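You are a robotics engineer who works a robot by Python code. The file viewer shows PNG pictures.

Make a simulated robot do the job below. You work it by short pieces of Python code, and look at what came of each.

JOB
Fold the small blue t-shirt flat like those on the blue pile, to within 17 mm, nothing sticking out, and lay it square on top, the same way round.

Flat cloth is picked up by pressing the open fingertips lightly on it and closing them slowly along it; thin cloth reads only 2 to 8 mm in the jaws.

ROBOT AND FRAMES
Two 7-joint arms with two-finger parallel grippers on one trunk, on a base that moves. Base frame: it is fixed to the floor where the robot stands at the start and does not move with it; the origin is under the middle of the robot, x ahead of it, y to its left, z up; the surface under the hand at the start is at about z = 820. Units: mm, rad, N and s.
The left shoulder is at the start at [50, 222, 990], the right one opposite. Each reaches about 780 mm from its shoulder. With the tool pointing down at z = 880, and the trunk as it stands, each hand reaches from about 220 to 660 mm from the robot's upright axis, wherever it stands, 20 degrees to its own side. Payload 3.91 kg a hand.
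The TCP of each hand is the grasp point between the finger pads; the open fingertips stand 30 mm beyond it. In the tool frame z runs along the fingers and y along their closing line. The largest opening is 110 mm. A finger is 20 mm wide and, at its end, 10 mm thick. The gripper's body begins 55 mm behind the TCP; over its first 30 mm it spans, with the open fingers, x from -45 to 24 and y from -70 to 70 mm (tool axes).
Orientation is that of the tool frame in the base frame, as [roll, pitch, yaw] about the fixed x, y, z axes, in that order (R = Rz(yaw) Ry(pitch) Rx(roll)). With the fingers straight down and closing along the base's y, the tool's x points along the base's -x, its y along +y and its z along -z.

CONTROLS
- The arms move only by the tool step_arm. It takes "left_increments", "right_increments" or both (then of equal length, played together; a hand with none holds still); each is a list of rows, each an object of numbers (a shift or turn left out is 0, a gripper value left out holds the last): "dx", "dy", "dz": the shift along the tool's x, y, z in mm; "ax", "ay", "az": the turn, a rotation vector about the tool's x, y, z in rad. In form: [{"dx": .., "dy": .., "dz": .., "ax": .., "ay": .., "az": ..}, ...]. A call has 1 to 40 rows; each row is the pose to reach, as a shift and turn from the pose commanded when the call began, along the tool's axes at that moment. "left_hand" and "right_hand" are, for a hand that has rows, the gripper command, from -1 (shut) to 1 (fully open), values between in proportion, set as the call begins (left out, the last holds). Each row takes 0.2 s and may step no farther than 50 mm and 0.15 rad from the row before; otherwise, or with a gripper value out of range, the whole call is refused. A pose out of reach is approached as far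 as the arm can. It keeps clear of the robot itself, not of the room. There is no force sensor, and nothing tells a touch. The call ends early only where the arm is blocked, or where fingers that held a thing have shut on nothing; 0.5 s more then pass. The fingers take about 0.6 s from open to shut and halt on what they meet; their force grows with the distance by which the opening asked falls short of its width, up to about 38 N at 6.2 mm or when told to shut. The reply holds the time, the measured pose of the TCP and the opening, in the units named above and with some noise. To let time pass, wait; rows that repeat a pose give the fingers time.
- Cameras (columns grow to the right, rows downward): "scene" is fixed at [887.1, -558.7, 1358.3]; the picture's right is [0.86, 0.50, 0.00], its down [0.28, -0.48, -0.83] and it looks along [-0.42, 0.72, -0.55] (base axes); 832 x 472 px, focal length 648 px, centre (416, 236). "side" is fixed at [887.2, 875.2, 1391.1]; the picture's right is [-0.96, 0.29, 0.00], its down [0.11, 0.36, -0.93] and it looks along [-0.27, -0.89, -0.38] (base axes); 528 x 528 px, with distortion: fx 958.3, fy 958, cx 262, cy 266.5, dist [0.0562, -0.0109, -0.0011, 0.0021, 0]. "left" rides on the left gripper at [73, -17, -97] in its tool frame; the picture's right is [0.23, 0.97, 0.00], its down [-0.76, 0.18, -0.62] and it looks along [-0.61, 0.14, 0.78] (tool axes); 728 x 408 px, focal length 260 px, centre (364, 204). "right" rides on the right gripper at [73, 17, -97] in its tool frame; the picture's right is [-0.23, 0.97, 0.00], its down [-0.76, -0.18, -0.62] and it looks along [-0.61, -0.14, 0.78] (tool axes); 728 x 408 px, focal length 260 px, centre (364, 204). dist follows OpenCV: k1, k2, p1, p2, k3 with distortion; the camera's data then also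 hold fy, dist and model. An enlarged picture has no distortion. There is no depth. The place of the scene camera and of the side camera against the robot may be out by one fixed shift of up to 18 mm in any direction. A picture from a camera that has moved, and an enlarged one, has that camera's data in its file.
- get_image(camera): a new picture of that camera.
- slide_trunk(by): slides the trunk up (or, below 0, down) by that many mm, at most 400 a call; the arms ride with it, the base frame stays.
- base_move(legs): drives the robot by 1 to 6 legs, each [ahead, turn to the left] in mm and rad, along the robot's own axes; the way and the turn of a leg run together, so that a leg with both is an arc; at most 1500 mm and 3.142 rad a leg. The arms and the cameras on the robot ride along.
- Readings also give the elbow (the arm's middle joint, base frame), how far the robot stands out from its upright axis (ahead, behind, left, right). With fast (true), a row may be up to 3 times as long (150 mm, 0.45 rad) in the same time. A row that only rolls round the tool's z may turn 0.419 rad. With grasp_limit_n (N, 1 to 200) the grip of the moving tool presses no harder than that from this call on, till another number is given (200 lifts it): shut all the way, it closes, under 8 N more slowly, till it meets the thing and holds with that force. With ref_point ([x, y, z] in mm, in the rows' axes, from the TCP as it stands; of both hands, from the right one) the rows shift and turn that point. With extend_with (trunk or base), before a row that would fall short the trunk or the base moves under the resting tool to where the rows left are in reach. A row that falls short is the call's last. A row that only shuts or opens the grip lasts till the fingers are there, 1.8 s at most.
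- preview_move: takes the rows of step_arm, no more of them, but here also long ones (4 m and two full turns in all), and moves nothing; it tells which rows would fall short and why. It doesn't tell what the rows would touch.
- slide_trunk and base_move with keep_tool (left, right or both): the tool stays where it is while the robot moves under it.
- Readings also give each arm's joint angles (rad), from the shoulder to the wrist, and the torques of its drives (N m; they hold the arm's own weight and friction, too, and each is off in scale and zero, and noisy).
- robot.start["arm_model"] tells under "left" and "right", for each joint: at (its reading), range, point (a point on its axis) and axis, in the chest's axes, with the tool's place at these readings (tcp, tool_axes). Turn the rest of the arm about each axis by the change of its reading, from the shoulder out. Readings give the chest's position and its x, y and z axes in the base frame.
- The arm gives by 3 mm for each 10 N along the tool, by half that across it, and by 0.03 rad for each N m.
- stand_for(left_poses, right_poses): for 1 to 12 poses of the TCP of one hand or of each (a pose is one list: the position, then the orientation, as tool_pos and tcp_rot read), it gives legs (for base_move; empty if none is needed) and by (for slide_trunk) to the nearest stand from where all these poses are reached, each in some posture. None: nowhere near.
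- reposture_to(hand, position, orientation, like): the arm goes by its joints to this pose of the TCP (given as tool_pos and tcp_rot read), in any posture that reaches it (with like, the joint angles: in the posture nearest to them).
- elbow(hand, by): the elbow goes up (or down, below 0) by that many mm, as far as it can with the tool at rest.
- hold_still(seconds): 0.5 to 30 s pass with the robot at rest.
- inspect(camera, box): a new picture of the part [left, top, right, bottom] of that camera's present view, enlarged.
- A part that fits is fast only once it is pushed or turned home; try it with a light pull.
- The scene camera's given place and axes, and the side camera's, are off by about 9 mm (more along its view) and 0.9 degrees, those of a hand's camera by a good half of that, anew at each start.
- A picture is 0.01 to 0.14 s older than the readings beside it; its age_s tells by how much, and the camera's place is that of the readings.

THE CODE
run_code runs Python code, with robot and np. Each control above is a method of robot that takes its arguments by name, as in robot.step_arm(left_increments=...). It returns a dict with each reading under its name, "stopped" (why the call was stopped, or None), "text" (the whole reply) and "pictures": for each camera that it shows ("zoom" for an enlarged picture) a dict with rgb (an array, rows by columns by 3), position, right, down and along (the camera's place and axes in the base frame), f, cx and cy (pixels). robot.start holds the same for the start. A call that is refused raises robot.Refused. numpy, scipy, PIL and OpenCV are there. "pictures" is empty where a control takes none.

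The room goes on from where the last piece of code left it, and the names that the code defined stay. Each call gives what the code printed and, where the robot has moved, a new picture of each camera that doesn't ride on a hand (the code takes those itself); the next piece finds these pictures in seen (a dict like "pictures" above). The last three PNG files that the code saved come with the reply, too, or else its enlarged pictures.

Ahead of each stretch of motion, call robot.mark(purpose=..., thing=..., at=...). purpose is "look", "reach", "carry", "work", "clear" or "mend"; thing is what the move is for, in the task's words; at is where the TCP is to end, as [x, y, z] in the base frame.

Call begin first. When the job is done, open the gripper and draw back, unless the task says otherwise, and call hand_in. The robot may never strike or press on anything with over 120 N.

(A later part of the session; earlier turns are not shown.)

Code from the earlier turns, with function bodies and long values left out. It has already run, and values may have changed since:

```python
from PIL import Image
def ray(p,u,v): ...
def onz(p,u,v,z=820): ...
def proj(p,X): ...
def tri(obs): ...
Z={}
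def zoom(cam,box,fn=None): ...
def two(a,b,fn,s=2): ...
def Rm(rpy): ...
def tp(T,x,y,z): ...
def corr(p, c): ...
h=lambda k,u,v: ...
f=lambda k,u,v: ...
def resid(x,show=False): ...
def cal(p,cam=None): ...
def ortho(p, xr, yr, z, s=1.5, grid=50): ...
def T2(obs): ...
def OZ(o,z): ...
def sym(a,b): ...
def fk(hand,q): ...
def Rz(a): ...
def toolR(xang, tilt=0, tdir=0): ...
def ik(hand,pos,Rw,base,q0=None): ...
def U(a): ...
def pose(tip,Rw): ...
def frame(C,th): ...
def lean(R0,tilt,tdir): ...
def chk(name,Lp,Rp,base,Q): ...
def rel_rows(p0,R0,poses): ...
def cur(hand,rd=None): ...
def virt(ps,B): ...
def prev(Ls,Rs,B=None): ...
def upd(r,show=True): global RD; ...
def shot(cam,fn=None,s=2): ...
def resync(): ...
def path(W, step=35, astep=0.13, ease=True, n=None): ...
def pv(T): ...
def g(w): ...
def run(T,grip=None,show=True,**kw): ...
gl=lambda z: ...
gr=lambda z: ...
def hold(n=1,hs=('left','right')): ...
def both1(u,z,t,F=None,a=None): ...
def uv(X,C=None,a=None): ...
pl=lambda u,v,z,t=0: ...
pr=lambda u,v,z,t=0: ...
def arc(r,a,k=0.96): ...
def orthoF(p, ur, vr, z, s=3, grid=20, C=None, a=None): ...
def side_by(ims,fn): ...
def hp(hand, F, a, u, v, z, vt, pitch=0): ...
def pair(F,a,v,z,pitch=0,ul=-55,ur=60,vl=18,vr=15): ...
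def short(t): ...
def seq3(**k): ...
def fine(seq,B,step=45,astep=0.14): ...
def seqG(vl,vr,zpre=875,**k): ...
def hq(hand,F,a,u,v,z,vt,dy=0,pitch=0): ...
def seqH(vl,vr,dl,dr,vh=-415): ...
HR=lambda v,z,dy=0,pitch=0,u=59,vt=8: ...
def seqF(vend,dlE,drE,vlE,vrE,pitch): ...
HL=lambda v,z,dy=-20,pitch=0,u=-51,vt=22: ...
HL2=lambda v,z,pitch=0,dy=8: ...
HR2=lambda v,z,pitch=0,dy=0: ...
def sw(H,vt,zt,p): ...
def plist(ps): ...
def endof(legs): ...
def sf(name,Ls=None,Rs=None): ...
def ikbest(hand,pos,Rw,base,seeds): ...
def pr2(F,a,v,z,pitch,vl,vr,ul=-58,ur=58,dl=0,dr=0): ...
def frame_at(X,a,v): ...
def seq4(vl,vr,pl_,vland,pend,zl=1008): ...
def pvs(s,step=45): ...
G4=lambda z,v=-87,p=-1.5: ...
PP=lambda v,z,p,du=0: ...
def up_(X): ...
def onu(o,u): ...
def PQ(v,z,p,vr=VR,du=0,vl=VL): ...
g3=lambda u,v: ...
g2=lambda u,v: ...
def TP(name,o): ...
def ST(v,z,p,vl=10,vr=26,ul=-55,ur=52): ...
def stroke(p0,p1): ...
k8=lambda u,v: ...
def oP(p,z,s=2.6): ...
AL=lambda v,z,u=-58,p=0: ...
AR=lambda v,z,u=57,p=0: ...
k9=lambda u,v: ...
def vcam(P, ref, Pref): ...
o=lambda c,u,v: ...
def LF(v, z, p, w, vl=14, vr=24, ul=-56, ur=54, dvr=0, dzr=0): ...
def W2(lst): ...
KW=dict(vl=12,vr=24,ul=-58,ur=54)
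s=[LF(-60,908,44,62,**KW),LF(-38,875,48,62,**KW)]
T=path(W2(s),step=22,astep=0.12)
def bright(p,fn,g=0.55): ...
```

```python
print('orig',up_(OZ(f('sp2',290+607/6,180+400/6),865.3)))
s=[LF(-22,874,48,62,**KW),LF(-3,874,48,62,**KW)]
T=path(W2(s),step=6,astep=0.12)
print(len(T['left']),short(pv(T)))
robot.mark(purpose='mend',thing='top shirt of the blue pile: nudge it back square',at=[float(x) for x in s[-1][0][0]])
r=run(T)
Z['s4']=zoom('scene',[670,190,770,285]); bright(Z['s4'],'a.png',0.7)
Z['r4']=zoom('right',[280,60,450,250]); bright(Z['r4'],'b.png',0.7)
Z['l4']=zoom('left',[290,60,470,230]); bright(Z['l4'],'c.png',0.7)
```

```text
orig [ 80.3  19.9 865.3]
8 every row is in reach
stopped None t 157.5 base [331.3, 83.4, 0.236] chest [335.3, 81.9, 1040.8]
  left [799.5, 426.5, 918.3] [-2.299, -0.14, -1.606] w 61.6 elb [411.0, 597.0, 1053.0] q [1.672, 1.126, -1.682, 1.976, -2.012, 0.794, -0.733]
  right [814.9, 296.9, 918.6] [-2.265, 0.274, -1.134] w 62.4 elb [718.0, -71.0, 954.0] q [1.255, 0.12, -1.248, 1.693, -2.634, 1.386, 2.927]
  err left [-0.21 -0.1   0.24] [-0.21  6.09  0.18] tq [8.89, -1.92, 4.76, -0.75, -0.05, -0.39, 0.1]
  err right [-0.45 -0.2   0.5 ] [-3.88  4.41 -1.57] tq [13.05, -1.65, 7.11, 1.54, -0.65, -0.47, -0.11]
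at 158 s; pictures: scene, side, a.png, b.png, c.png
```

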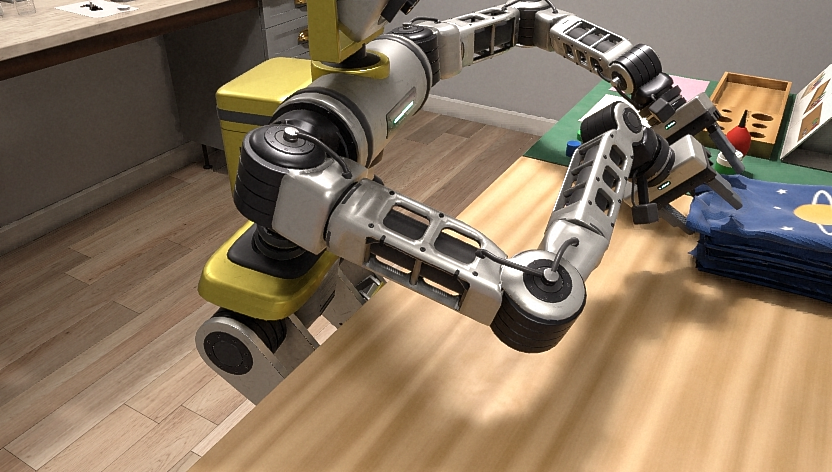

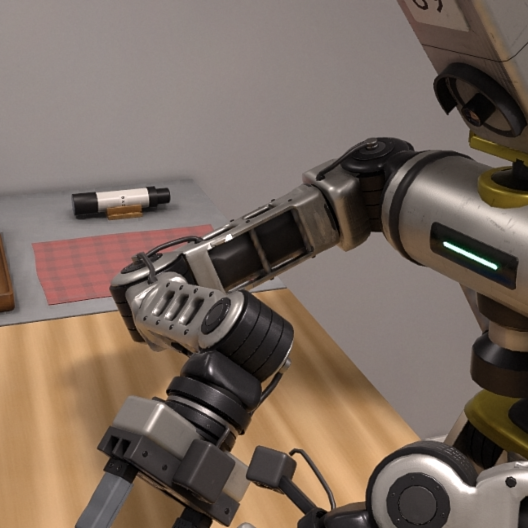

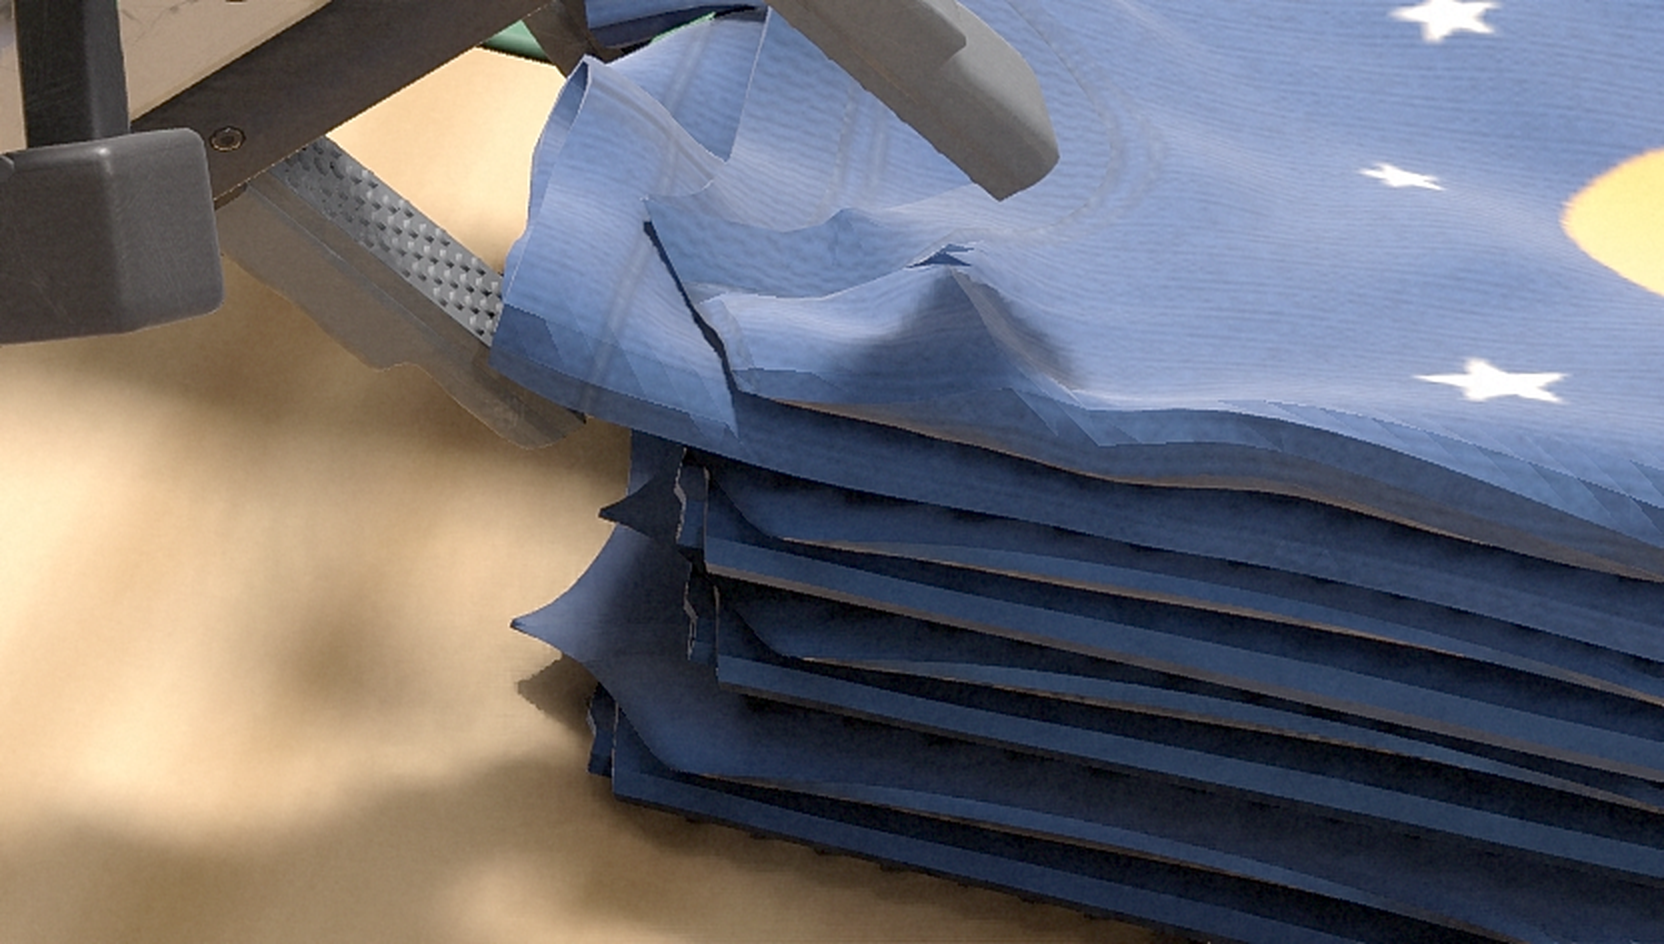

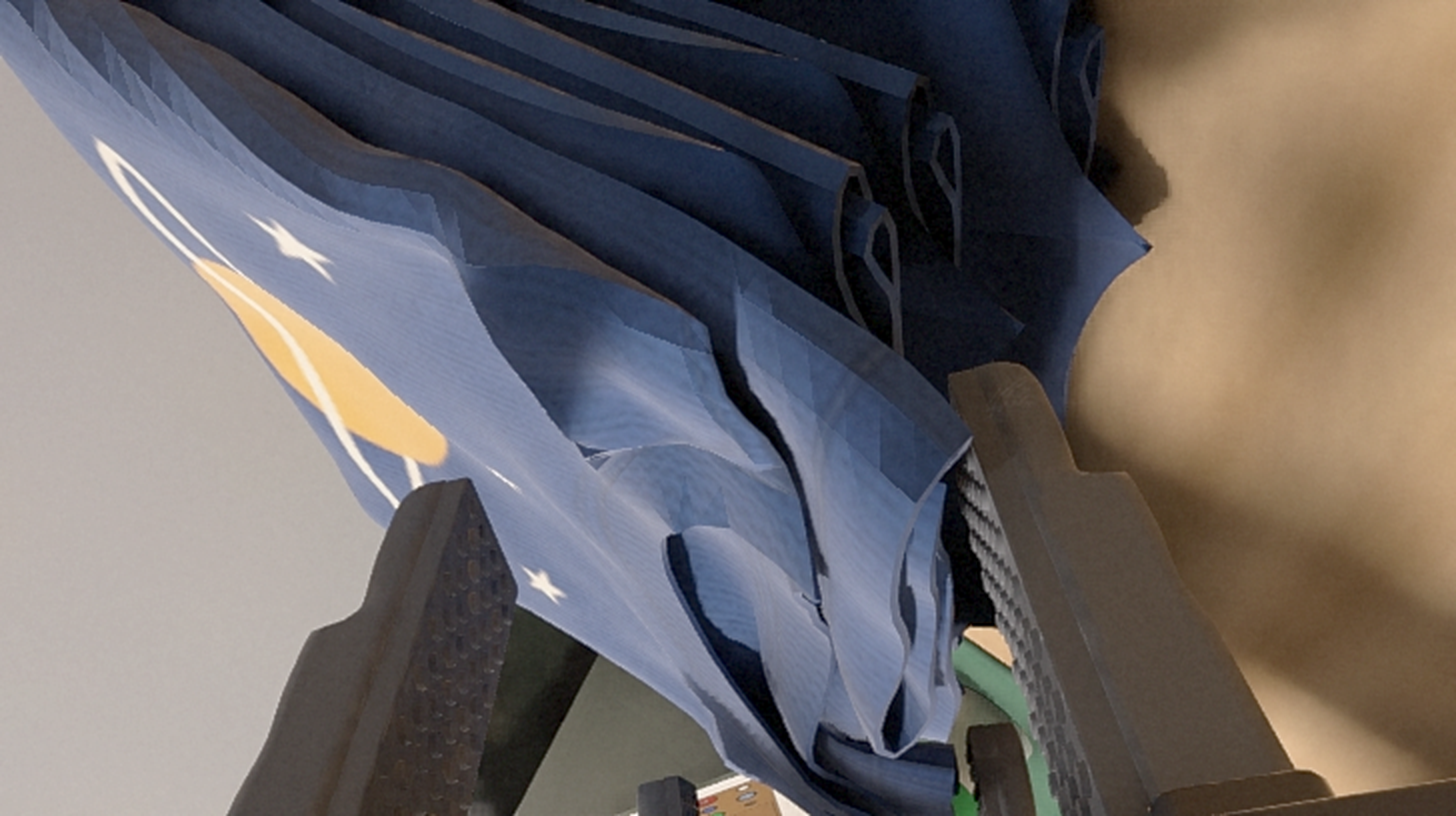

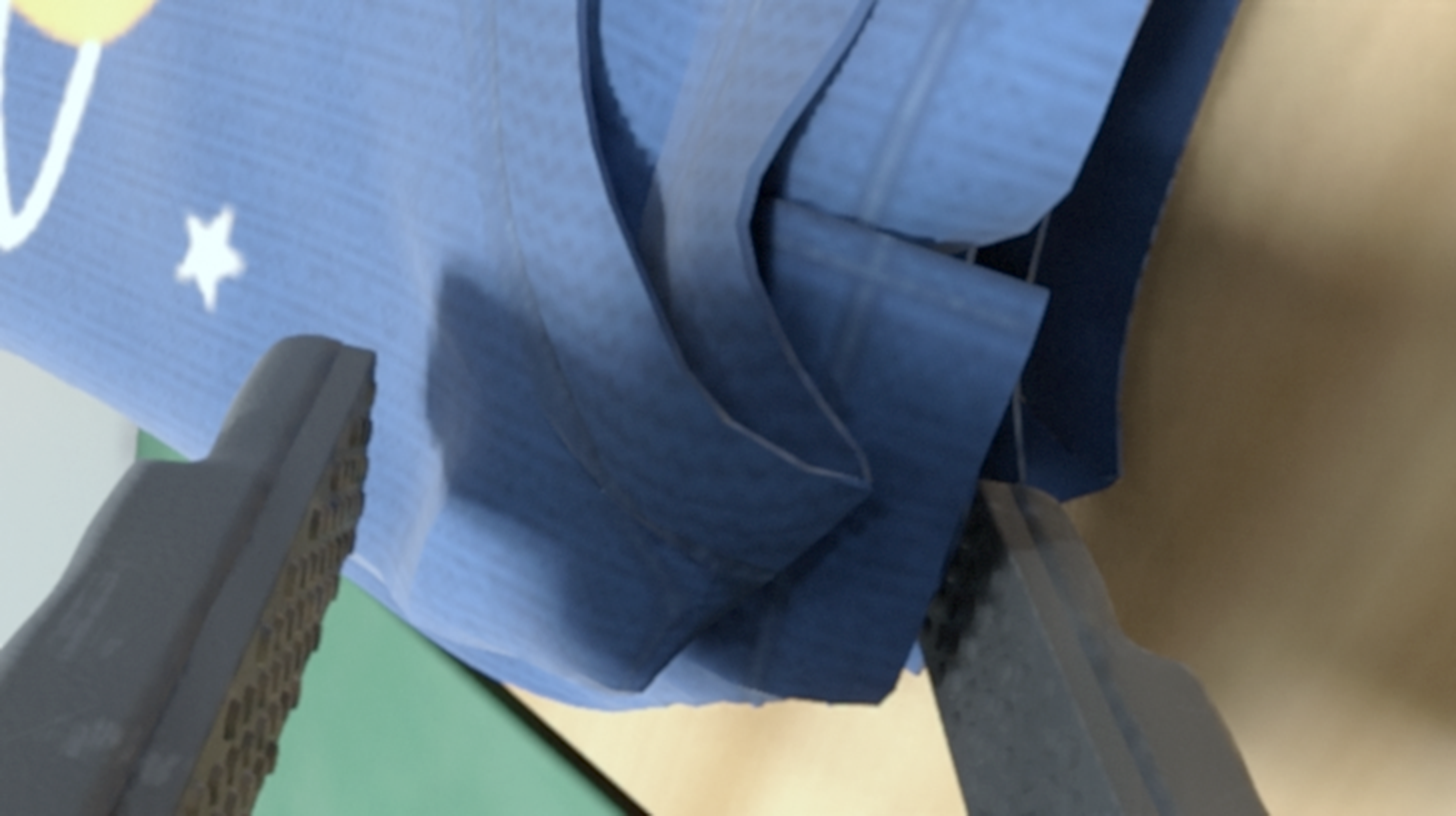

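```python
TP('top hem corner',[h('s4',707,566),h('r4',851,160)])
TP('mid hem corner',[h('s4',719,686),h('r4',919,72)])
TP('bot peak',[h('s4',511,625),h('r4',1152,246)])
TP('mid peak',[h('s4',600,514),h('r4',1024,326)])
TP('packet hemR',[h('s4',491,364),h('r4',972,438)])
TP('peakR',[h('s4',647,215),h('r4',822,610)])
TP('shR',[h('s4',738,392),h('r4',708,325)])
TP('starR',[h('s4',1495,382),h('r4',290,247)])
TP('starL',[h('s4',1447,18),h('l4',210,256),h('r4',541,584)])
print('hemL',up_(OZ(h('l4',880,703),889.5)),'inner',up_(OZ(h('l4',1049,290),888.4)),'peakL',up_(OZ(h('l4',870,487),902.3)))
```

```text
top hem corner [ 80.1  15.6 865.3] [array([-0.6,  0.9]), array([-0.8,  1. ])]
mid hem corner [ 74.8  22.  843.7] [array([-0.,  0.]), array([-0.,  0.])]
bot peak [ 42.3  -5.6 826.3] [array([-0.6,  0.5]), array([-0.8,  0.5])]
mid peak [ 40.5   2.2 847.2] [array([-0.5,  0.7]), array([-0.6,  0.6])]
packet hemR [ 76.1 -18.6 887.7] [array([-0.1,  0.4]), array([-0.3,  0.4])]
peakR [ 43.3  -3.6 900.8] [array([-1.4, -6. ]), array([ 0.8, -6.5])]
shR [ 80.7  13.  894. ] [array([-0.2,  0.7]), array([-0.4,  0.8])]
starR [ 56.2 104.9 906.6] [array([-0.1,  0.6]), array([-0.1,  0.4])]
starL [-54.2  99.3 907.4] [array([-3.2,  0.5]), array([-2.5,  1.4]), array([-0.7, -1.3])]
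hemL [-70.  -11.3 889.5] inner [-27.5 -13.3 888.4] peakL [-46.1 -10.3 902.3]
at 158 s; pictures: none, as the robot has not moved
```

```python
s=[LF(-3.5,876,35,37,**KW)]
T=path(W2(s),n=6,ease=False)
print(len(T['left']),short(pv(T)))
robot.mark(purpose='reach',thing='small blue t-shirt: grip all layers at the collar end',at=[float(x) for x in s[-1][0][0]])
r=run(T,grip={'left':37,'right':37},grasp_limit_n=7)
Z['s4']=zoom('scene',[670,170,780,275]); bright(Z['s4'],'a.png',0.7)
Z['r4']=zoom('right',[280,70,450,260]); bright(Z['r4'],'b.png',0.7)
Z['l4']=zoom('left',[290,60,470,230]); bright(Z['l4'],'c.png',0.7)
```

```text
6 every row is in reach
stopped None t 159.3 base [331.3, 83.4, 0.236] chest [335.4, 81.9, 1040.8]
  left [798.9, 426.4, 912.7] [-2.518, -0.169, -1.572] w 37.8 elb [434.0, 589.0, 1063.0] q [1.714, 1.042, -1.672, 1.847, -1.733, 0.969, -0.883]
  right [813.9, 297.2, 912.4] [-2.487, 0.34, -1.201] w 37.8 elb [716.0, -63.0, 956.0] q [1.255, 0.091, -1.155, 1.592, -2.419, 1.426, 2.868]
  err left [-0.06 -0.11  0.35] [ 2.14 -2.28  0.08] tq [9.24, -0.67, 4.54, -0.58, -0.01, -0.4, 0.12]
  err right [-0.7   0.19  0.01] [ 0.52 -0.44 -0.87] tq [12.26, -1.66, 6.04, 1.99, -0.49, -0.49, 0.01]
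at 160 s; pictures: scene, side, a.png, b.png, c.png
```

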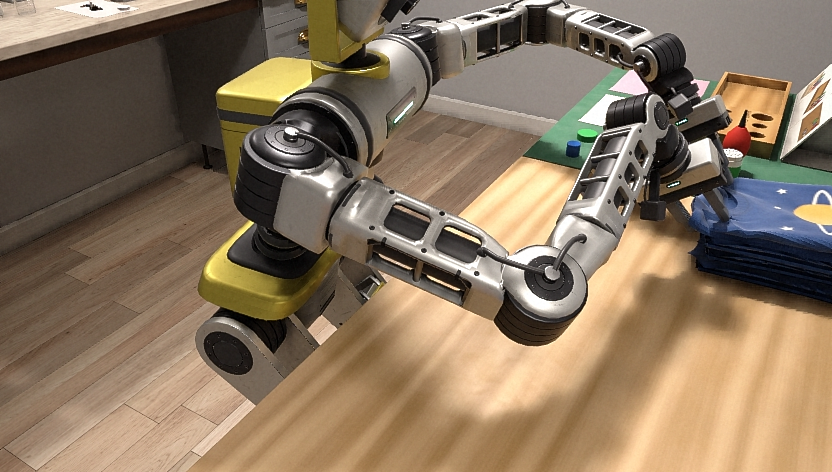

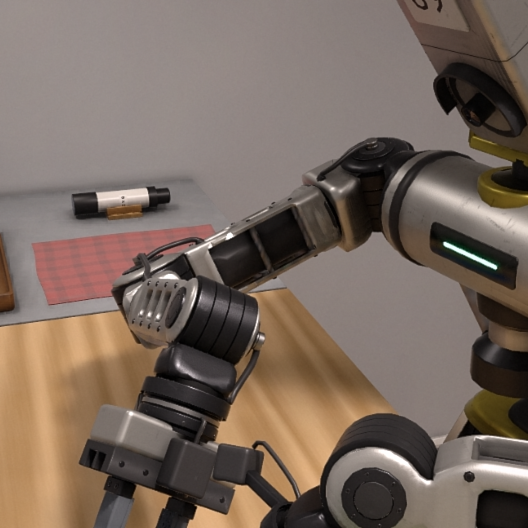

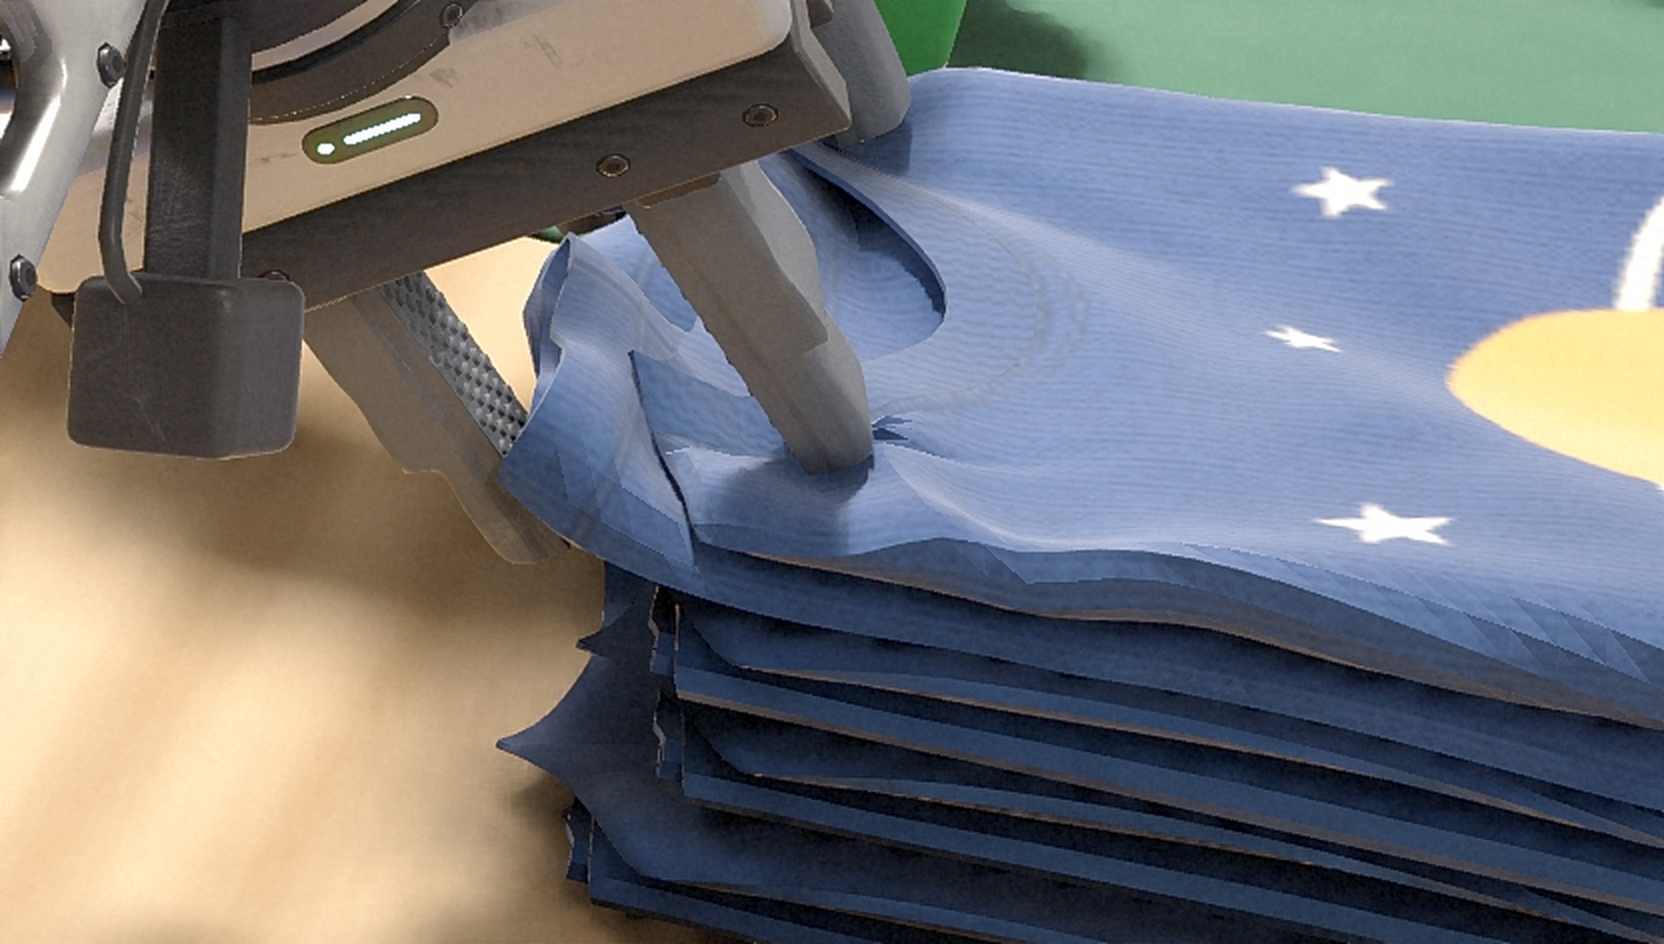

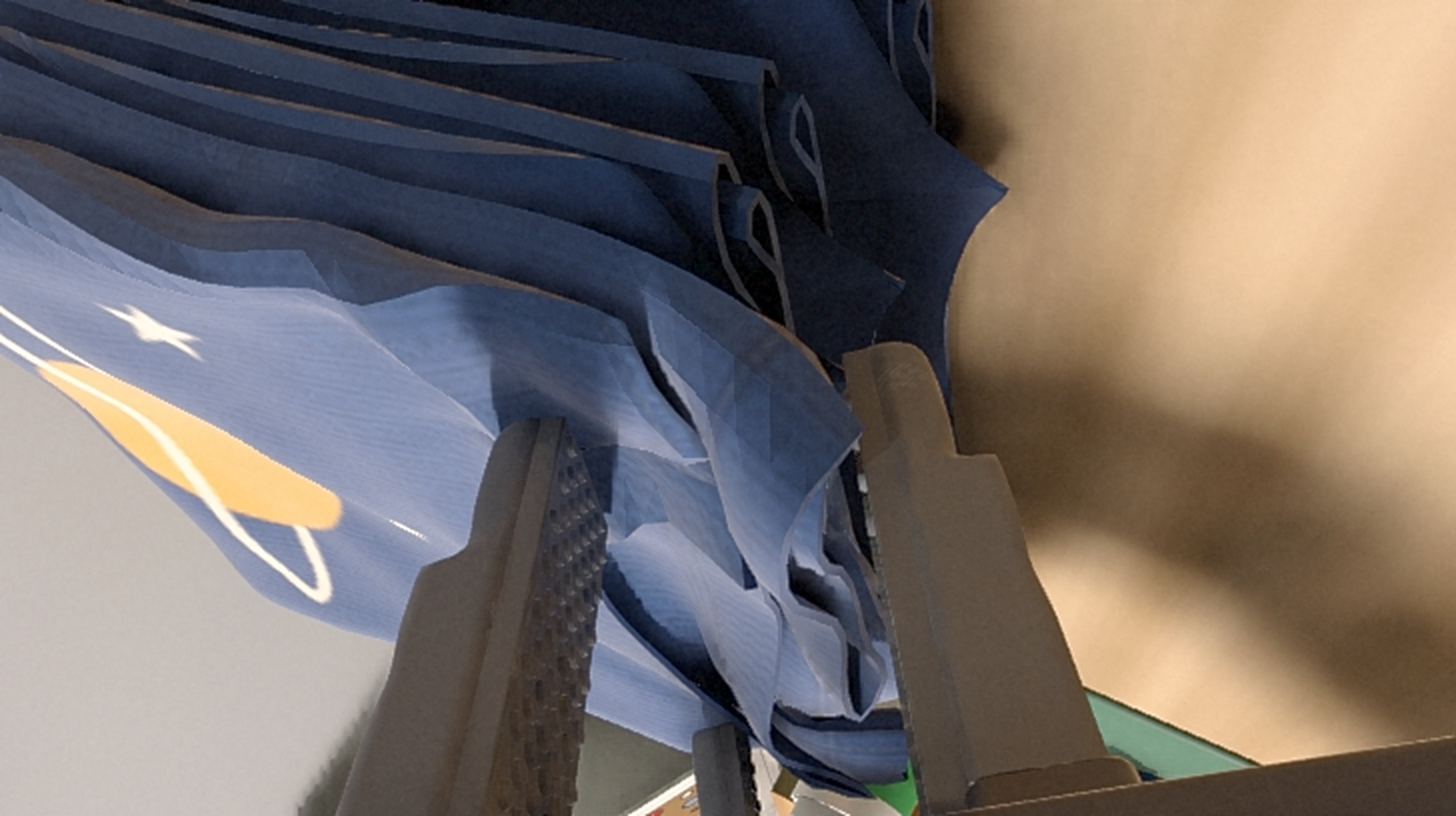

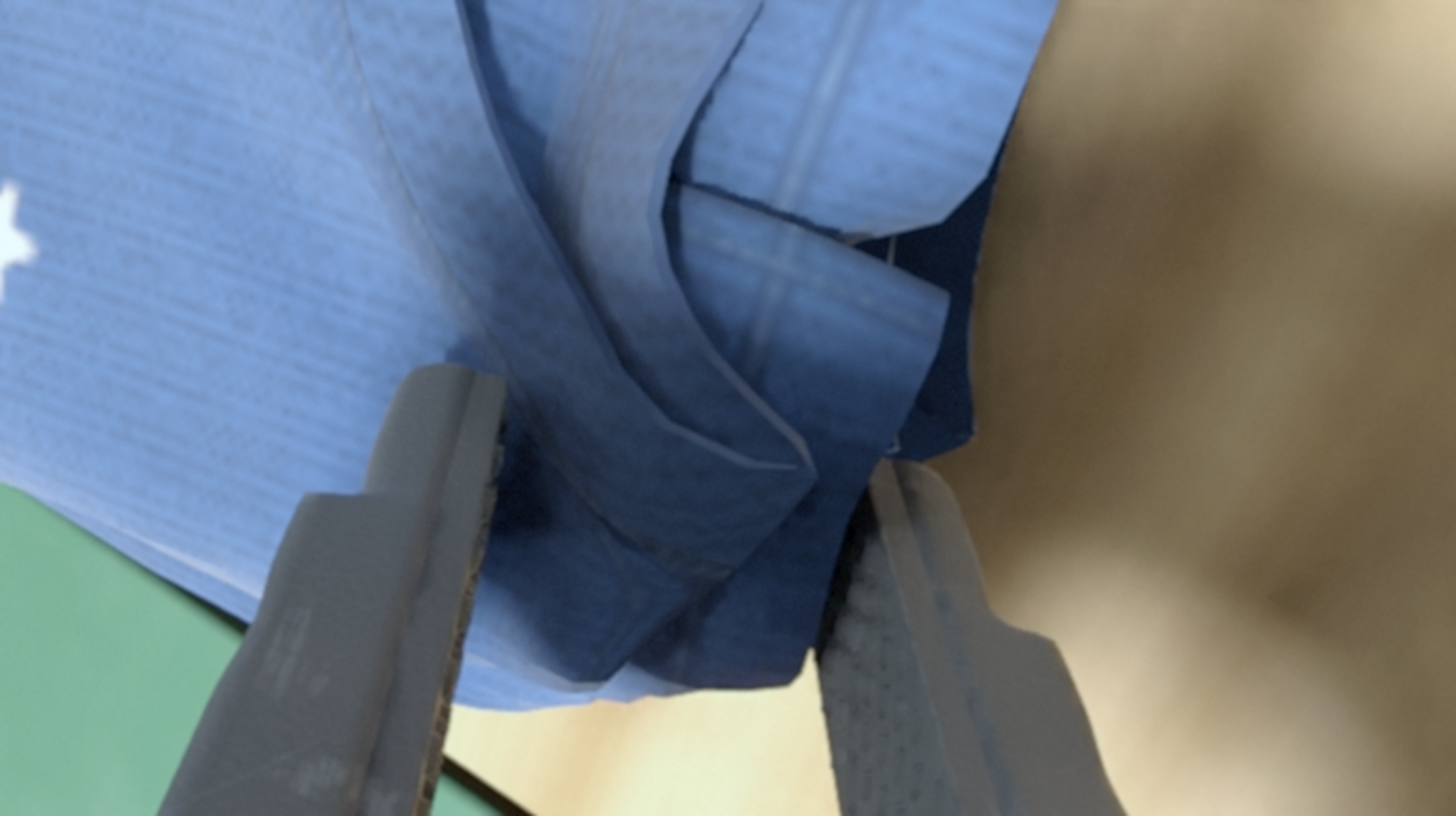

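```python
s=[LF(-3,877.5,35,31,**KW),LF(-2,885.5,35,17,**KW)]
T=path(W2(s),n=5,ease=False)
r=run(T,grip={'left':17,'right':17},show=False); print(r['t'],r['left_grip_width'],r['right_grip_width'],r['stopped'])
Z['s4']=zoom('scene',[670,170,780,275]); bright(Z['s4'],'a.png',0.7)
Z['r4']=zoom('right',[280,70,450,260]); bright(Z['r4'],'b.png',0.7)
Z['l4']=zoom('left',[290,60,470,230]); bright(Z['l4'],'c.png',0.7)
```

```text
161.0 16.0 14.8 None
at 162 s; pictures: scene, side, a.png, b.png, c.png
```

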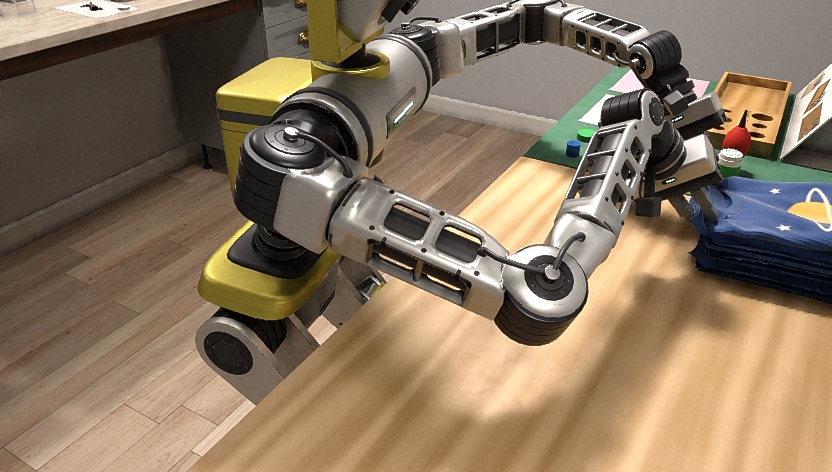

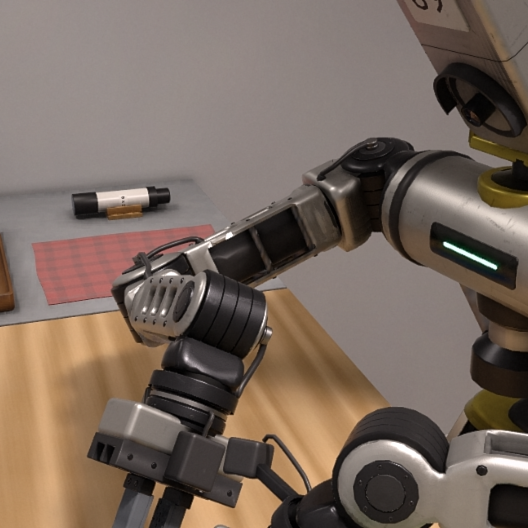

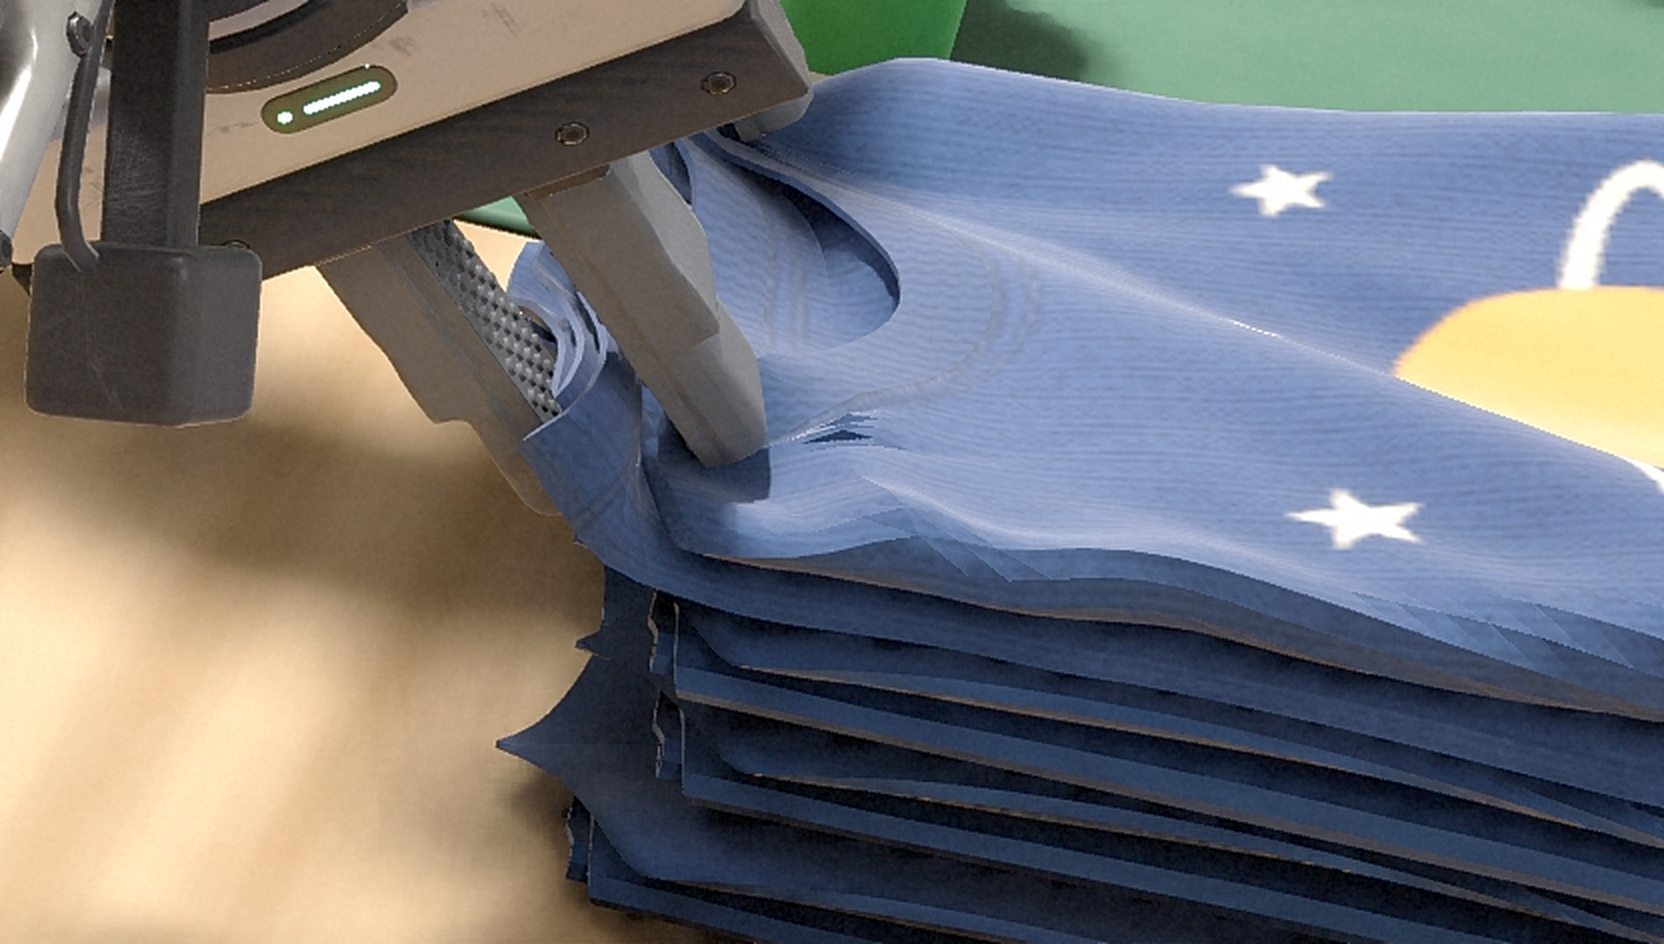

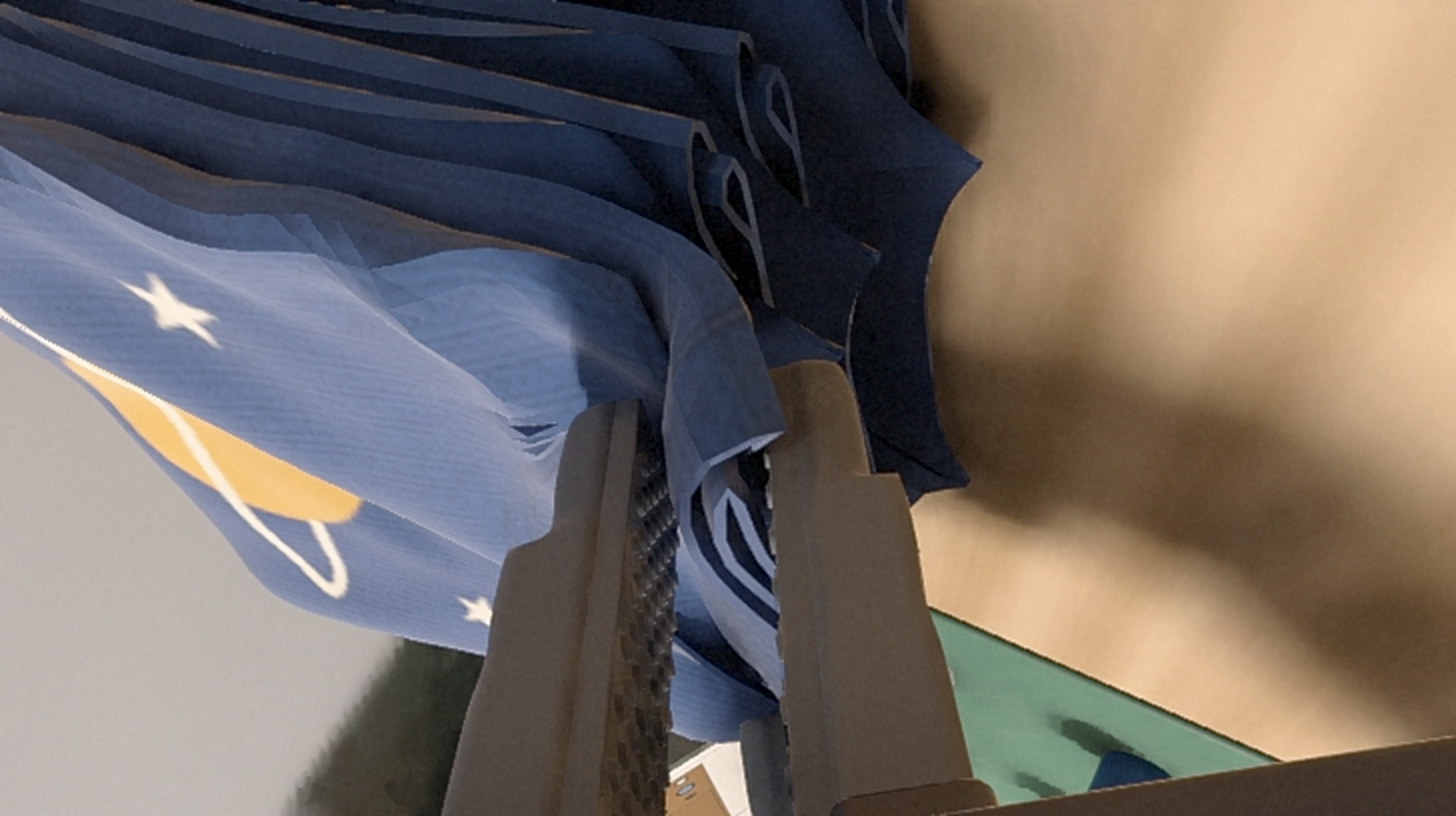

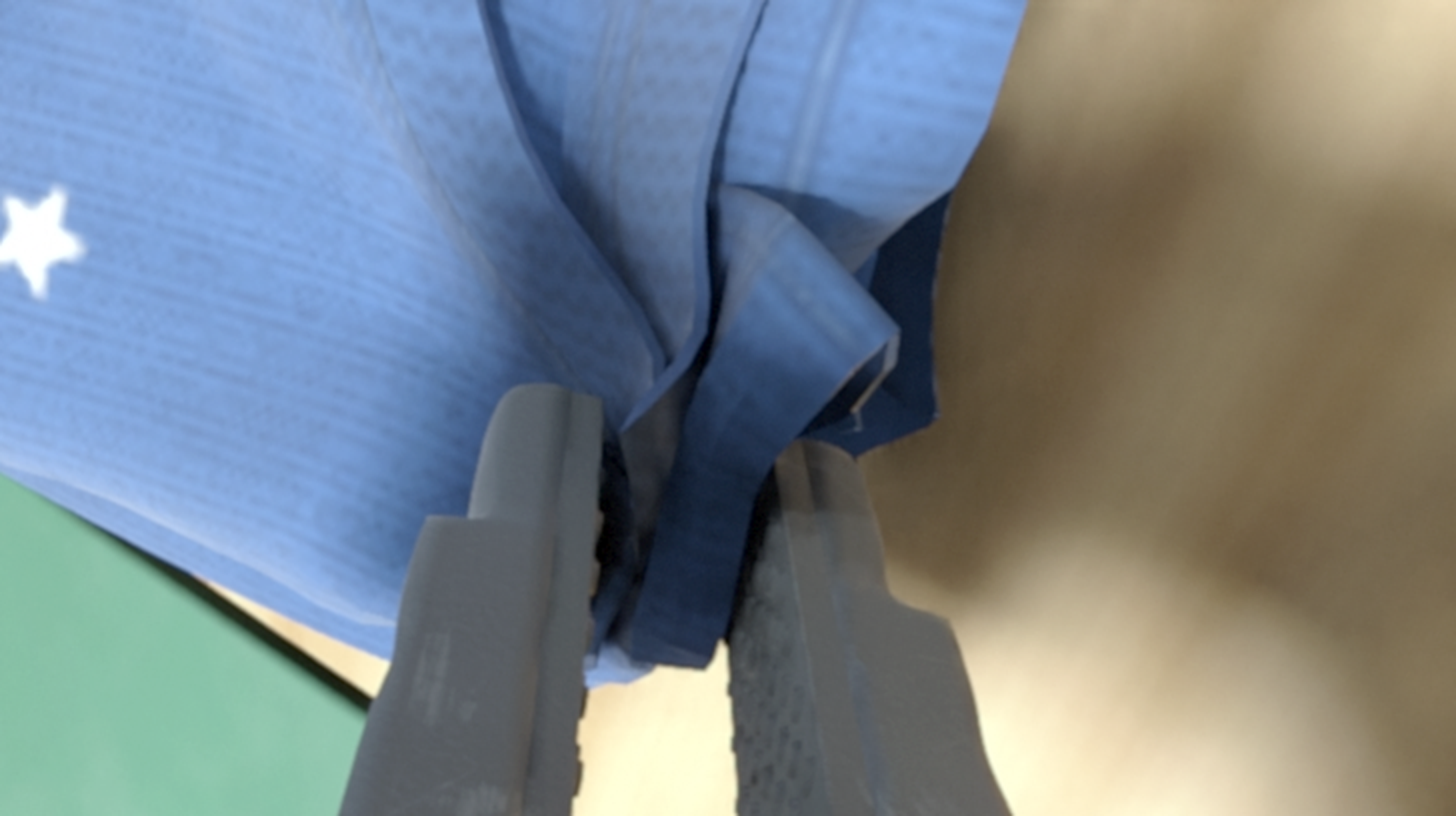

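```python
Z['s5']=zoom('scene',[680,195,740,245]); bright(Z['s5'],'a.png',0.6)
Z['r5']=zoom('right',[320,120,410,230]); bright(Z['r5'],'b.png',0.6)
Z['l5']=zoom('left',[320,110,420,210]); bright(Z['l5'],'c.png',0.5)
TP('shR',[h('s4',682,547),h('r4',630,278)])
TP('starR',[h('s4',1358,520),h('r4',172,310)])
TP('starL',[h('s4',1283,190),h('l4',38,242)])
TP('hemR',[h('s4',524,438),h('r4',783,433)])
TP('upper corner',[h('s4',706,466),h('r4',639,400)])
TP('top hem corner',[h('s4',679,692),h('r4',701,121)])
```

```text
shR [ 78.3  10.9 889.6] [array([-0.6,  1.3]), array([-0.8,  1.7])]
starR [ 53.5 101.4 905. ] [array([-0.1,  0.7]), array([-0.1,  0.7])]
starL [-53.8  90.7 906.1] [array([-2.3,  2.3]), array([-4.2,  0.7])]
hemR [ 74.6 -14.9 900.4] [array([-0.4,  1.7]), array([-0.7,  2.3])]
upper corner [ 60.4  12.  895. ] [array([-0.1,  0.5]), array([-0.2,  0.5])]
top hem corner [ 77.3  16.3 863.6] [array([-1.2,  1.5]), array([-1.4,  2. ])]
at 162 s; pictures: a.png, b.png, c.png
```

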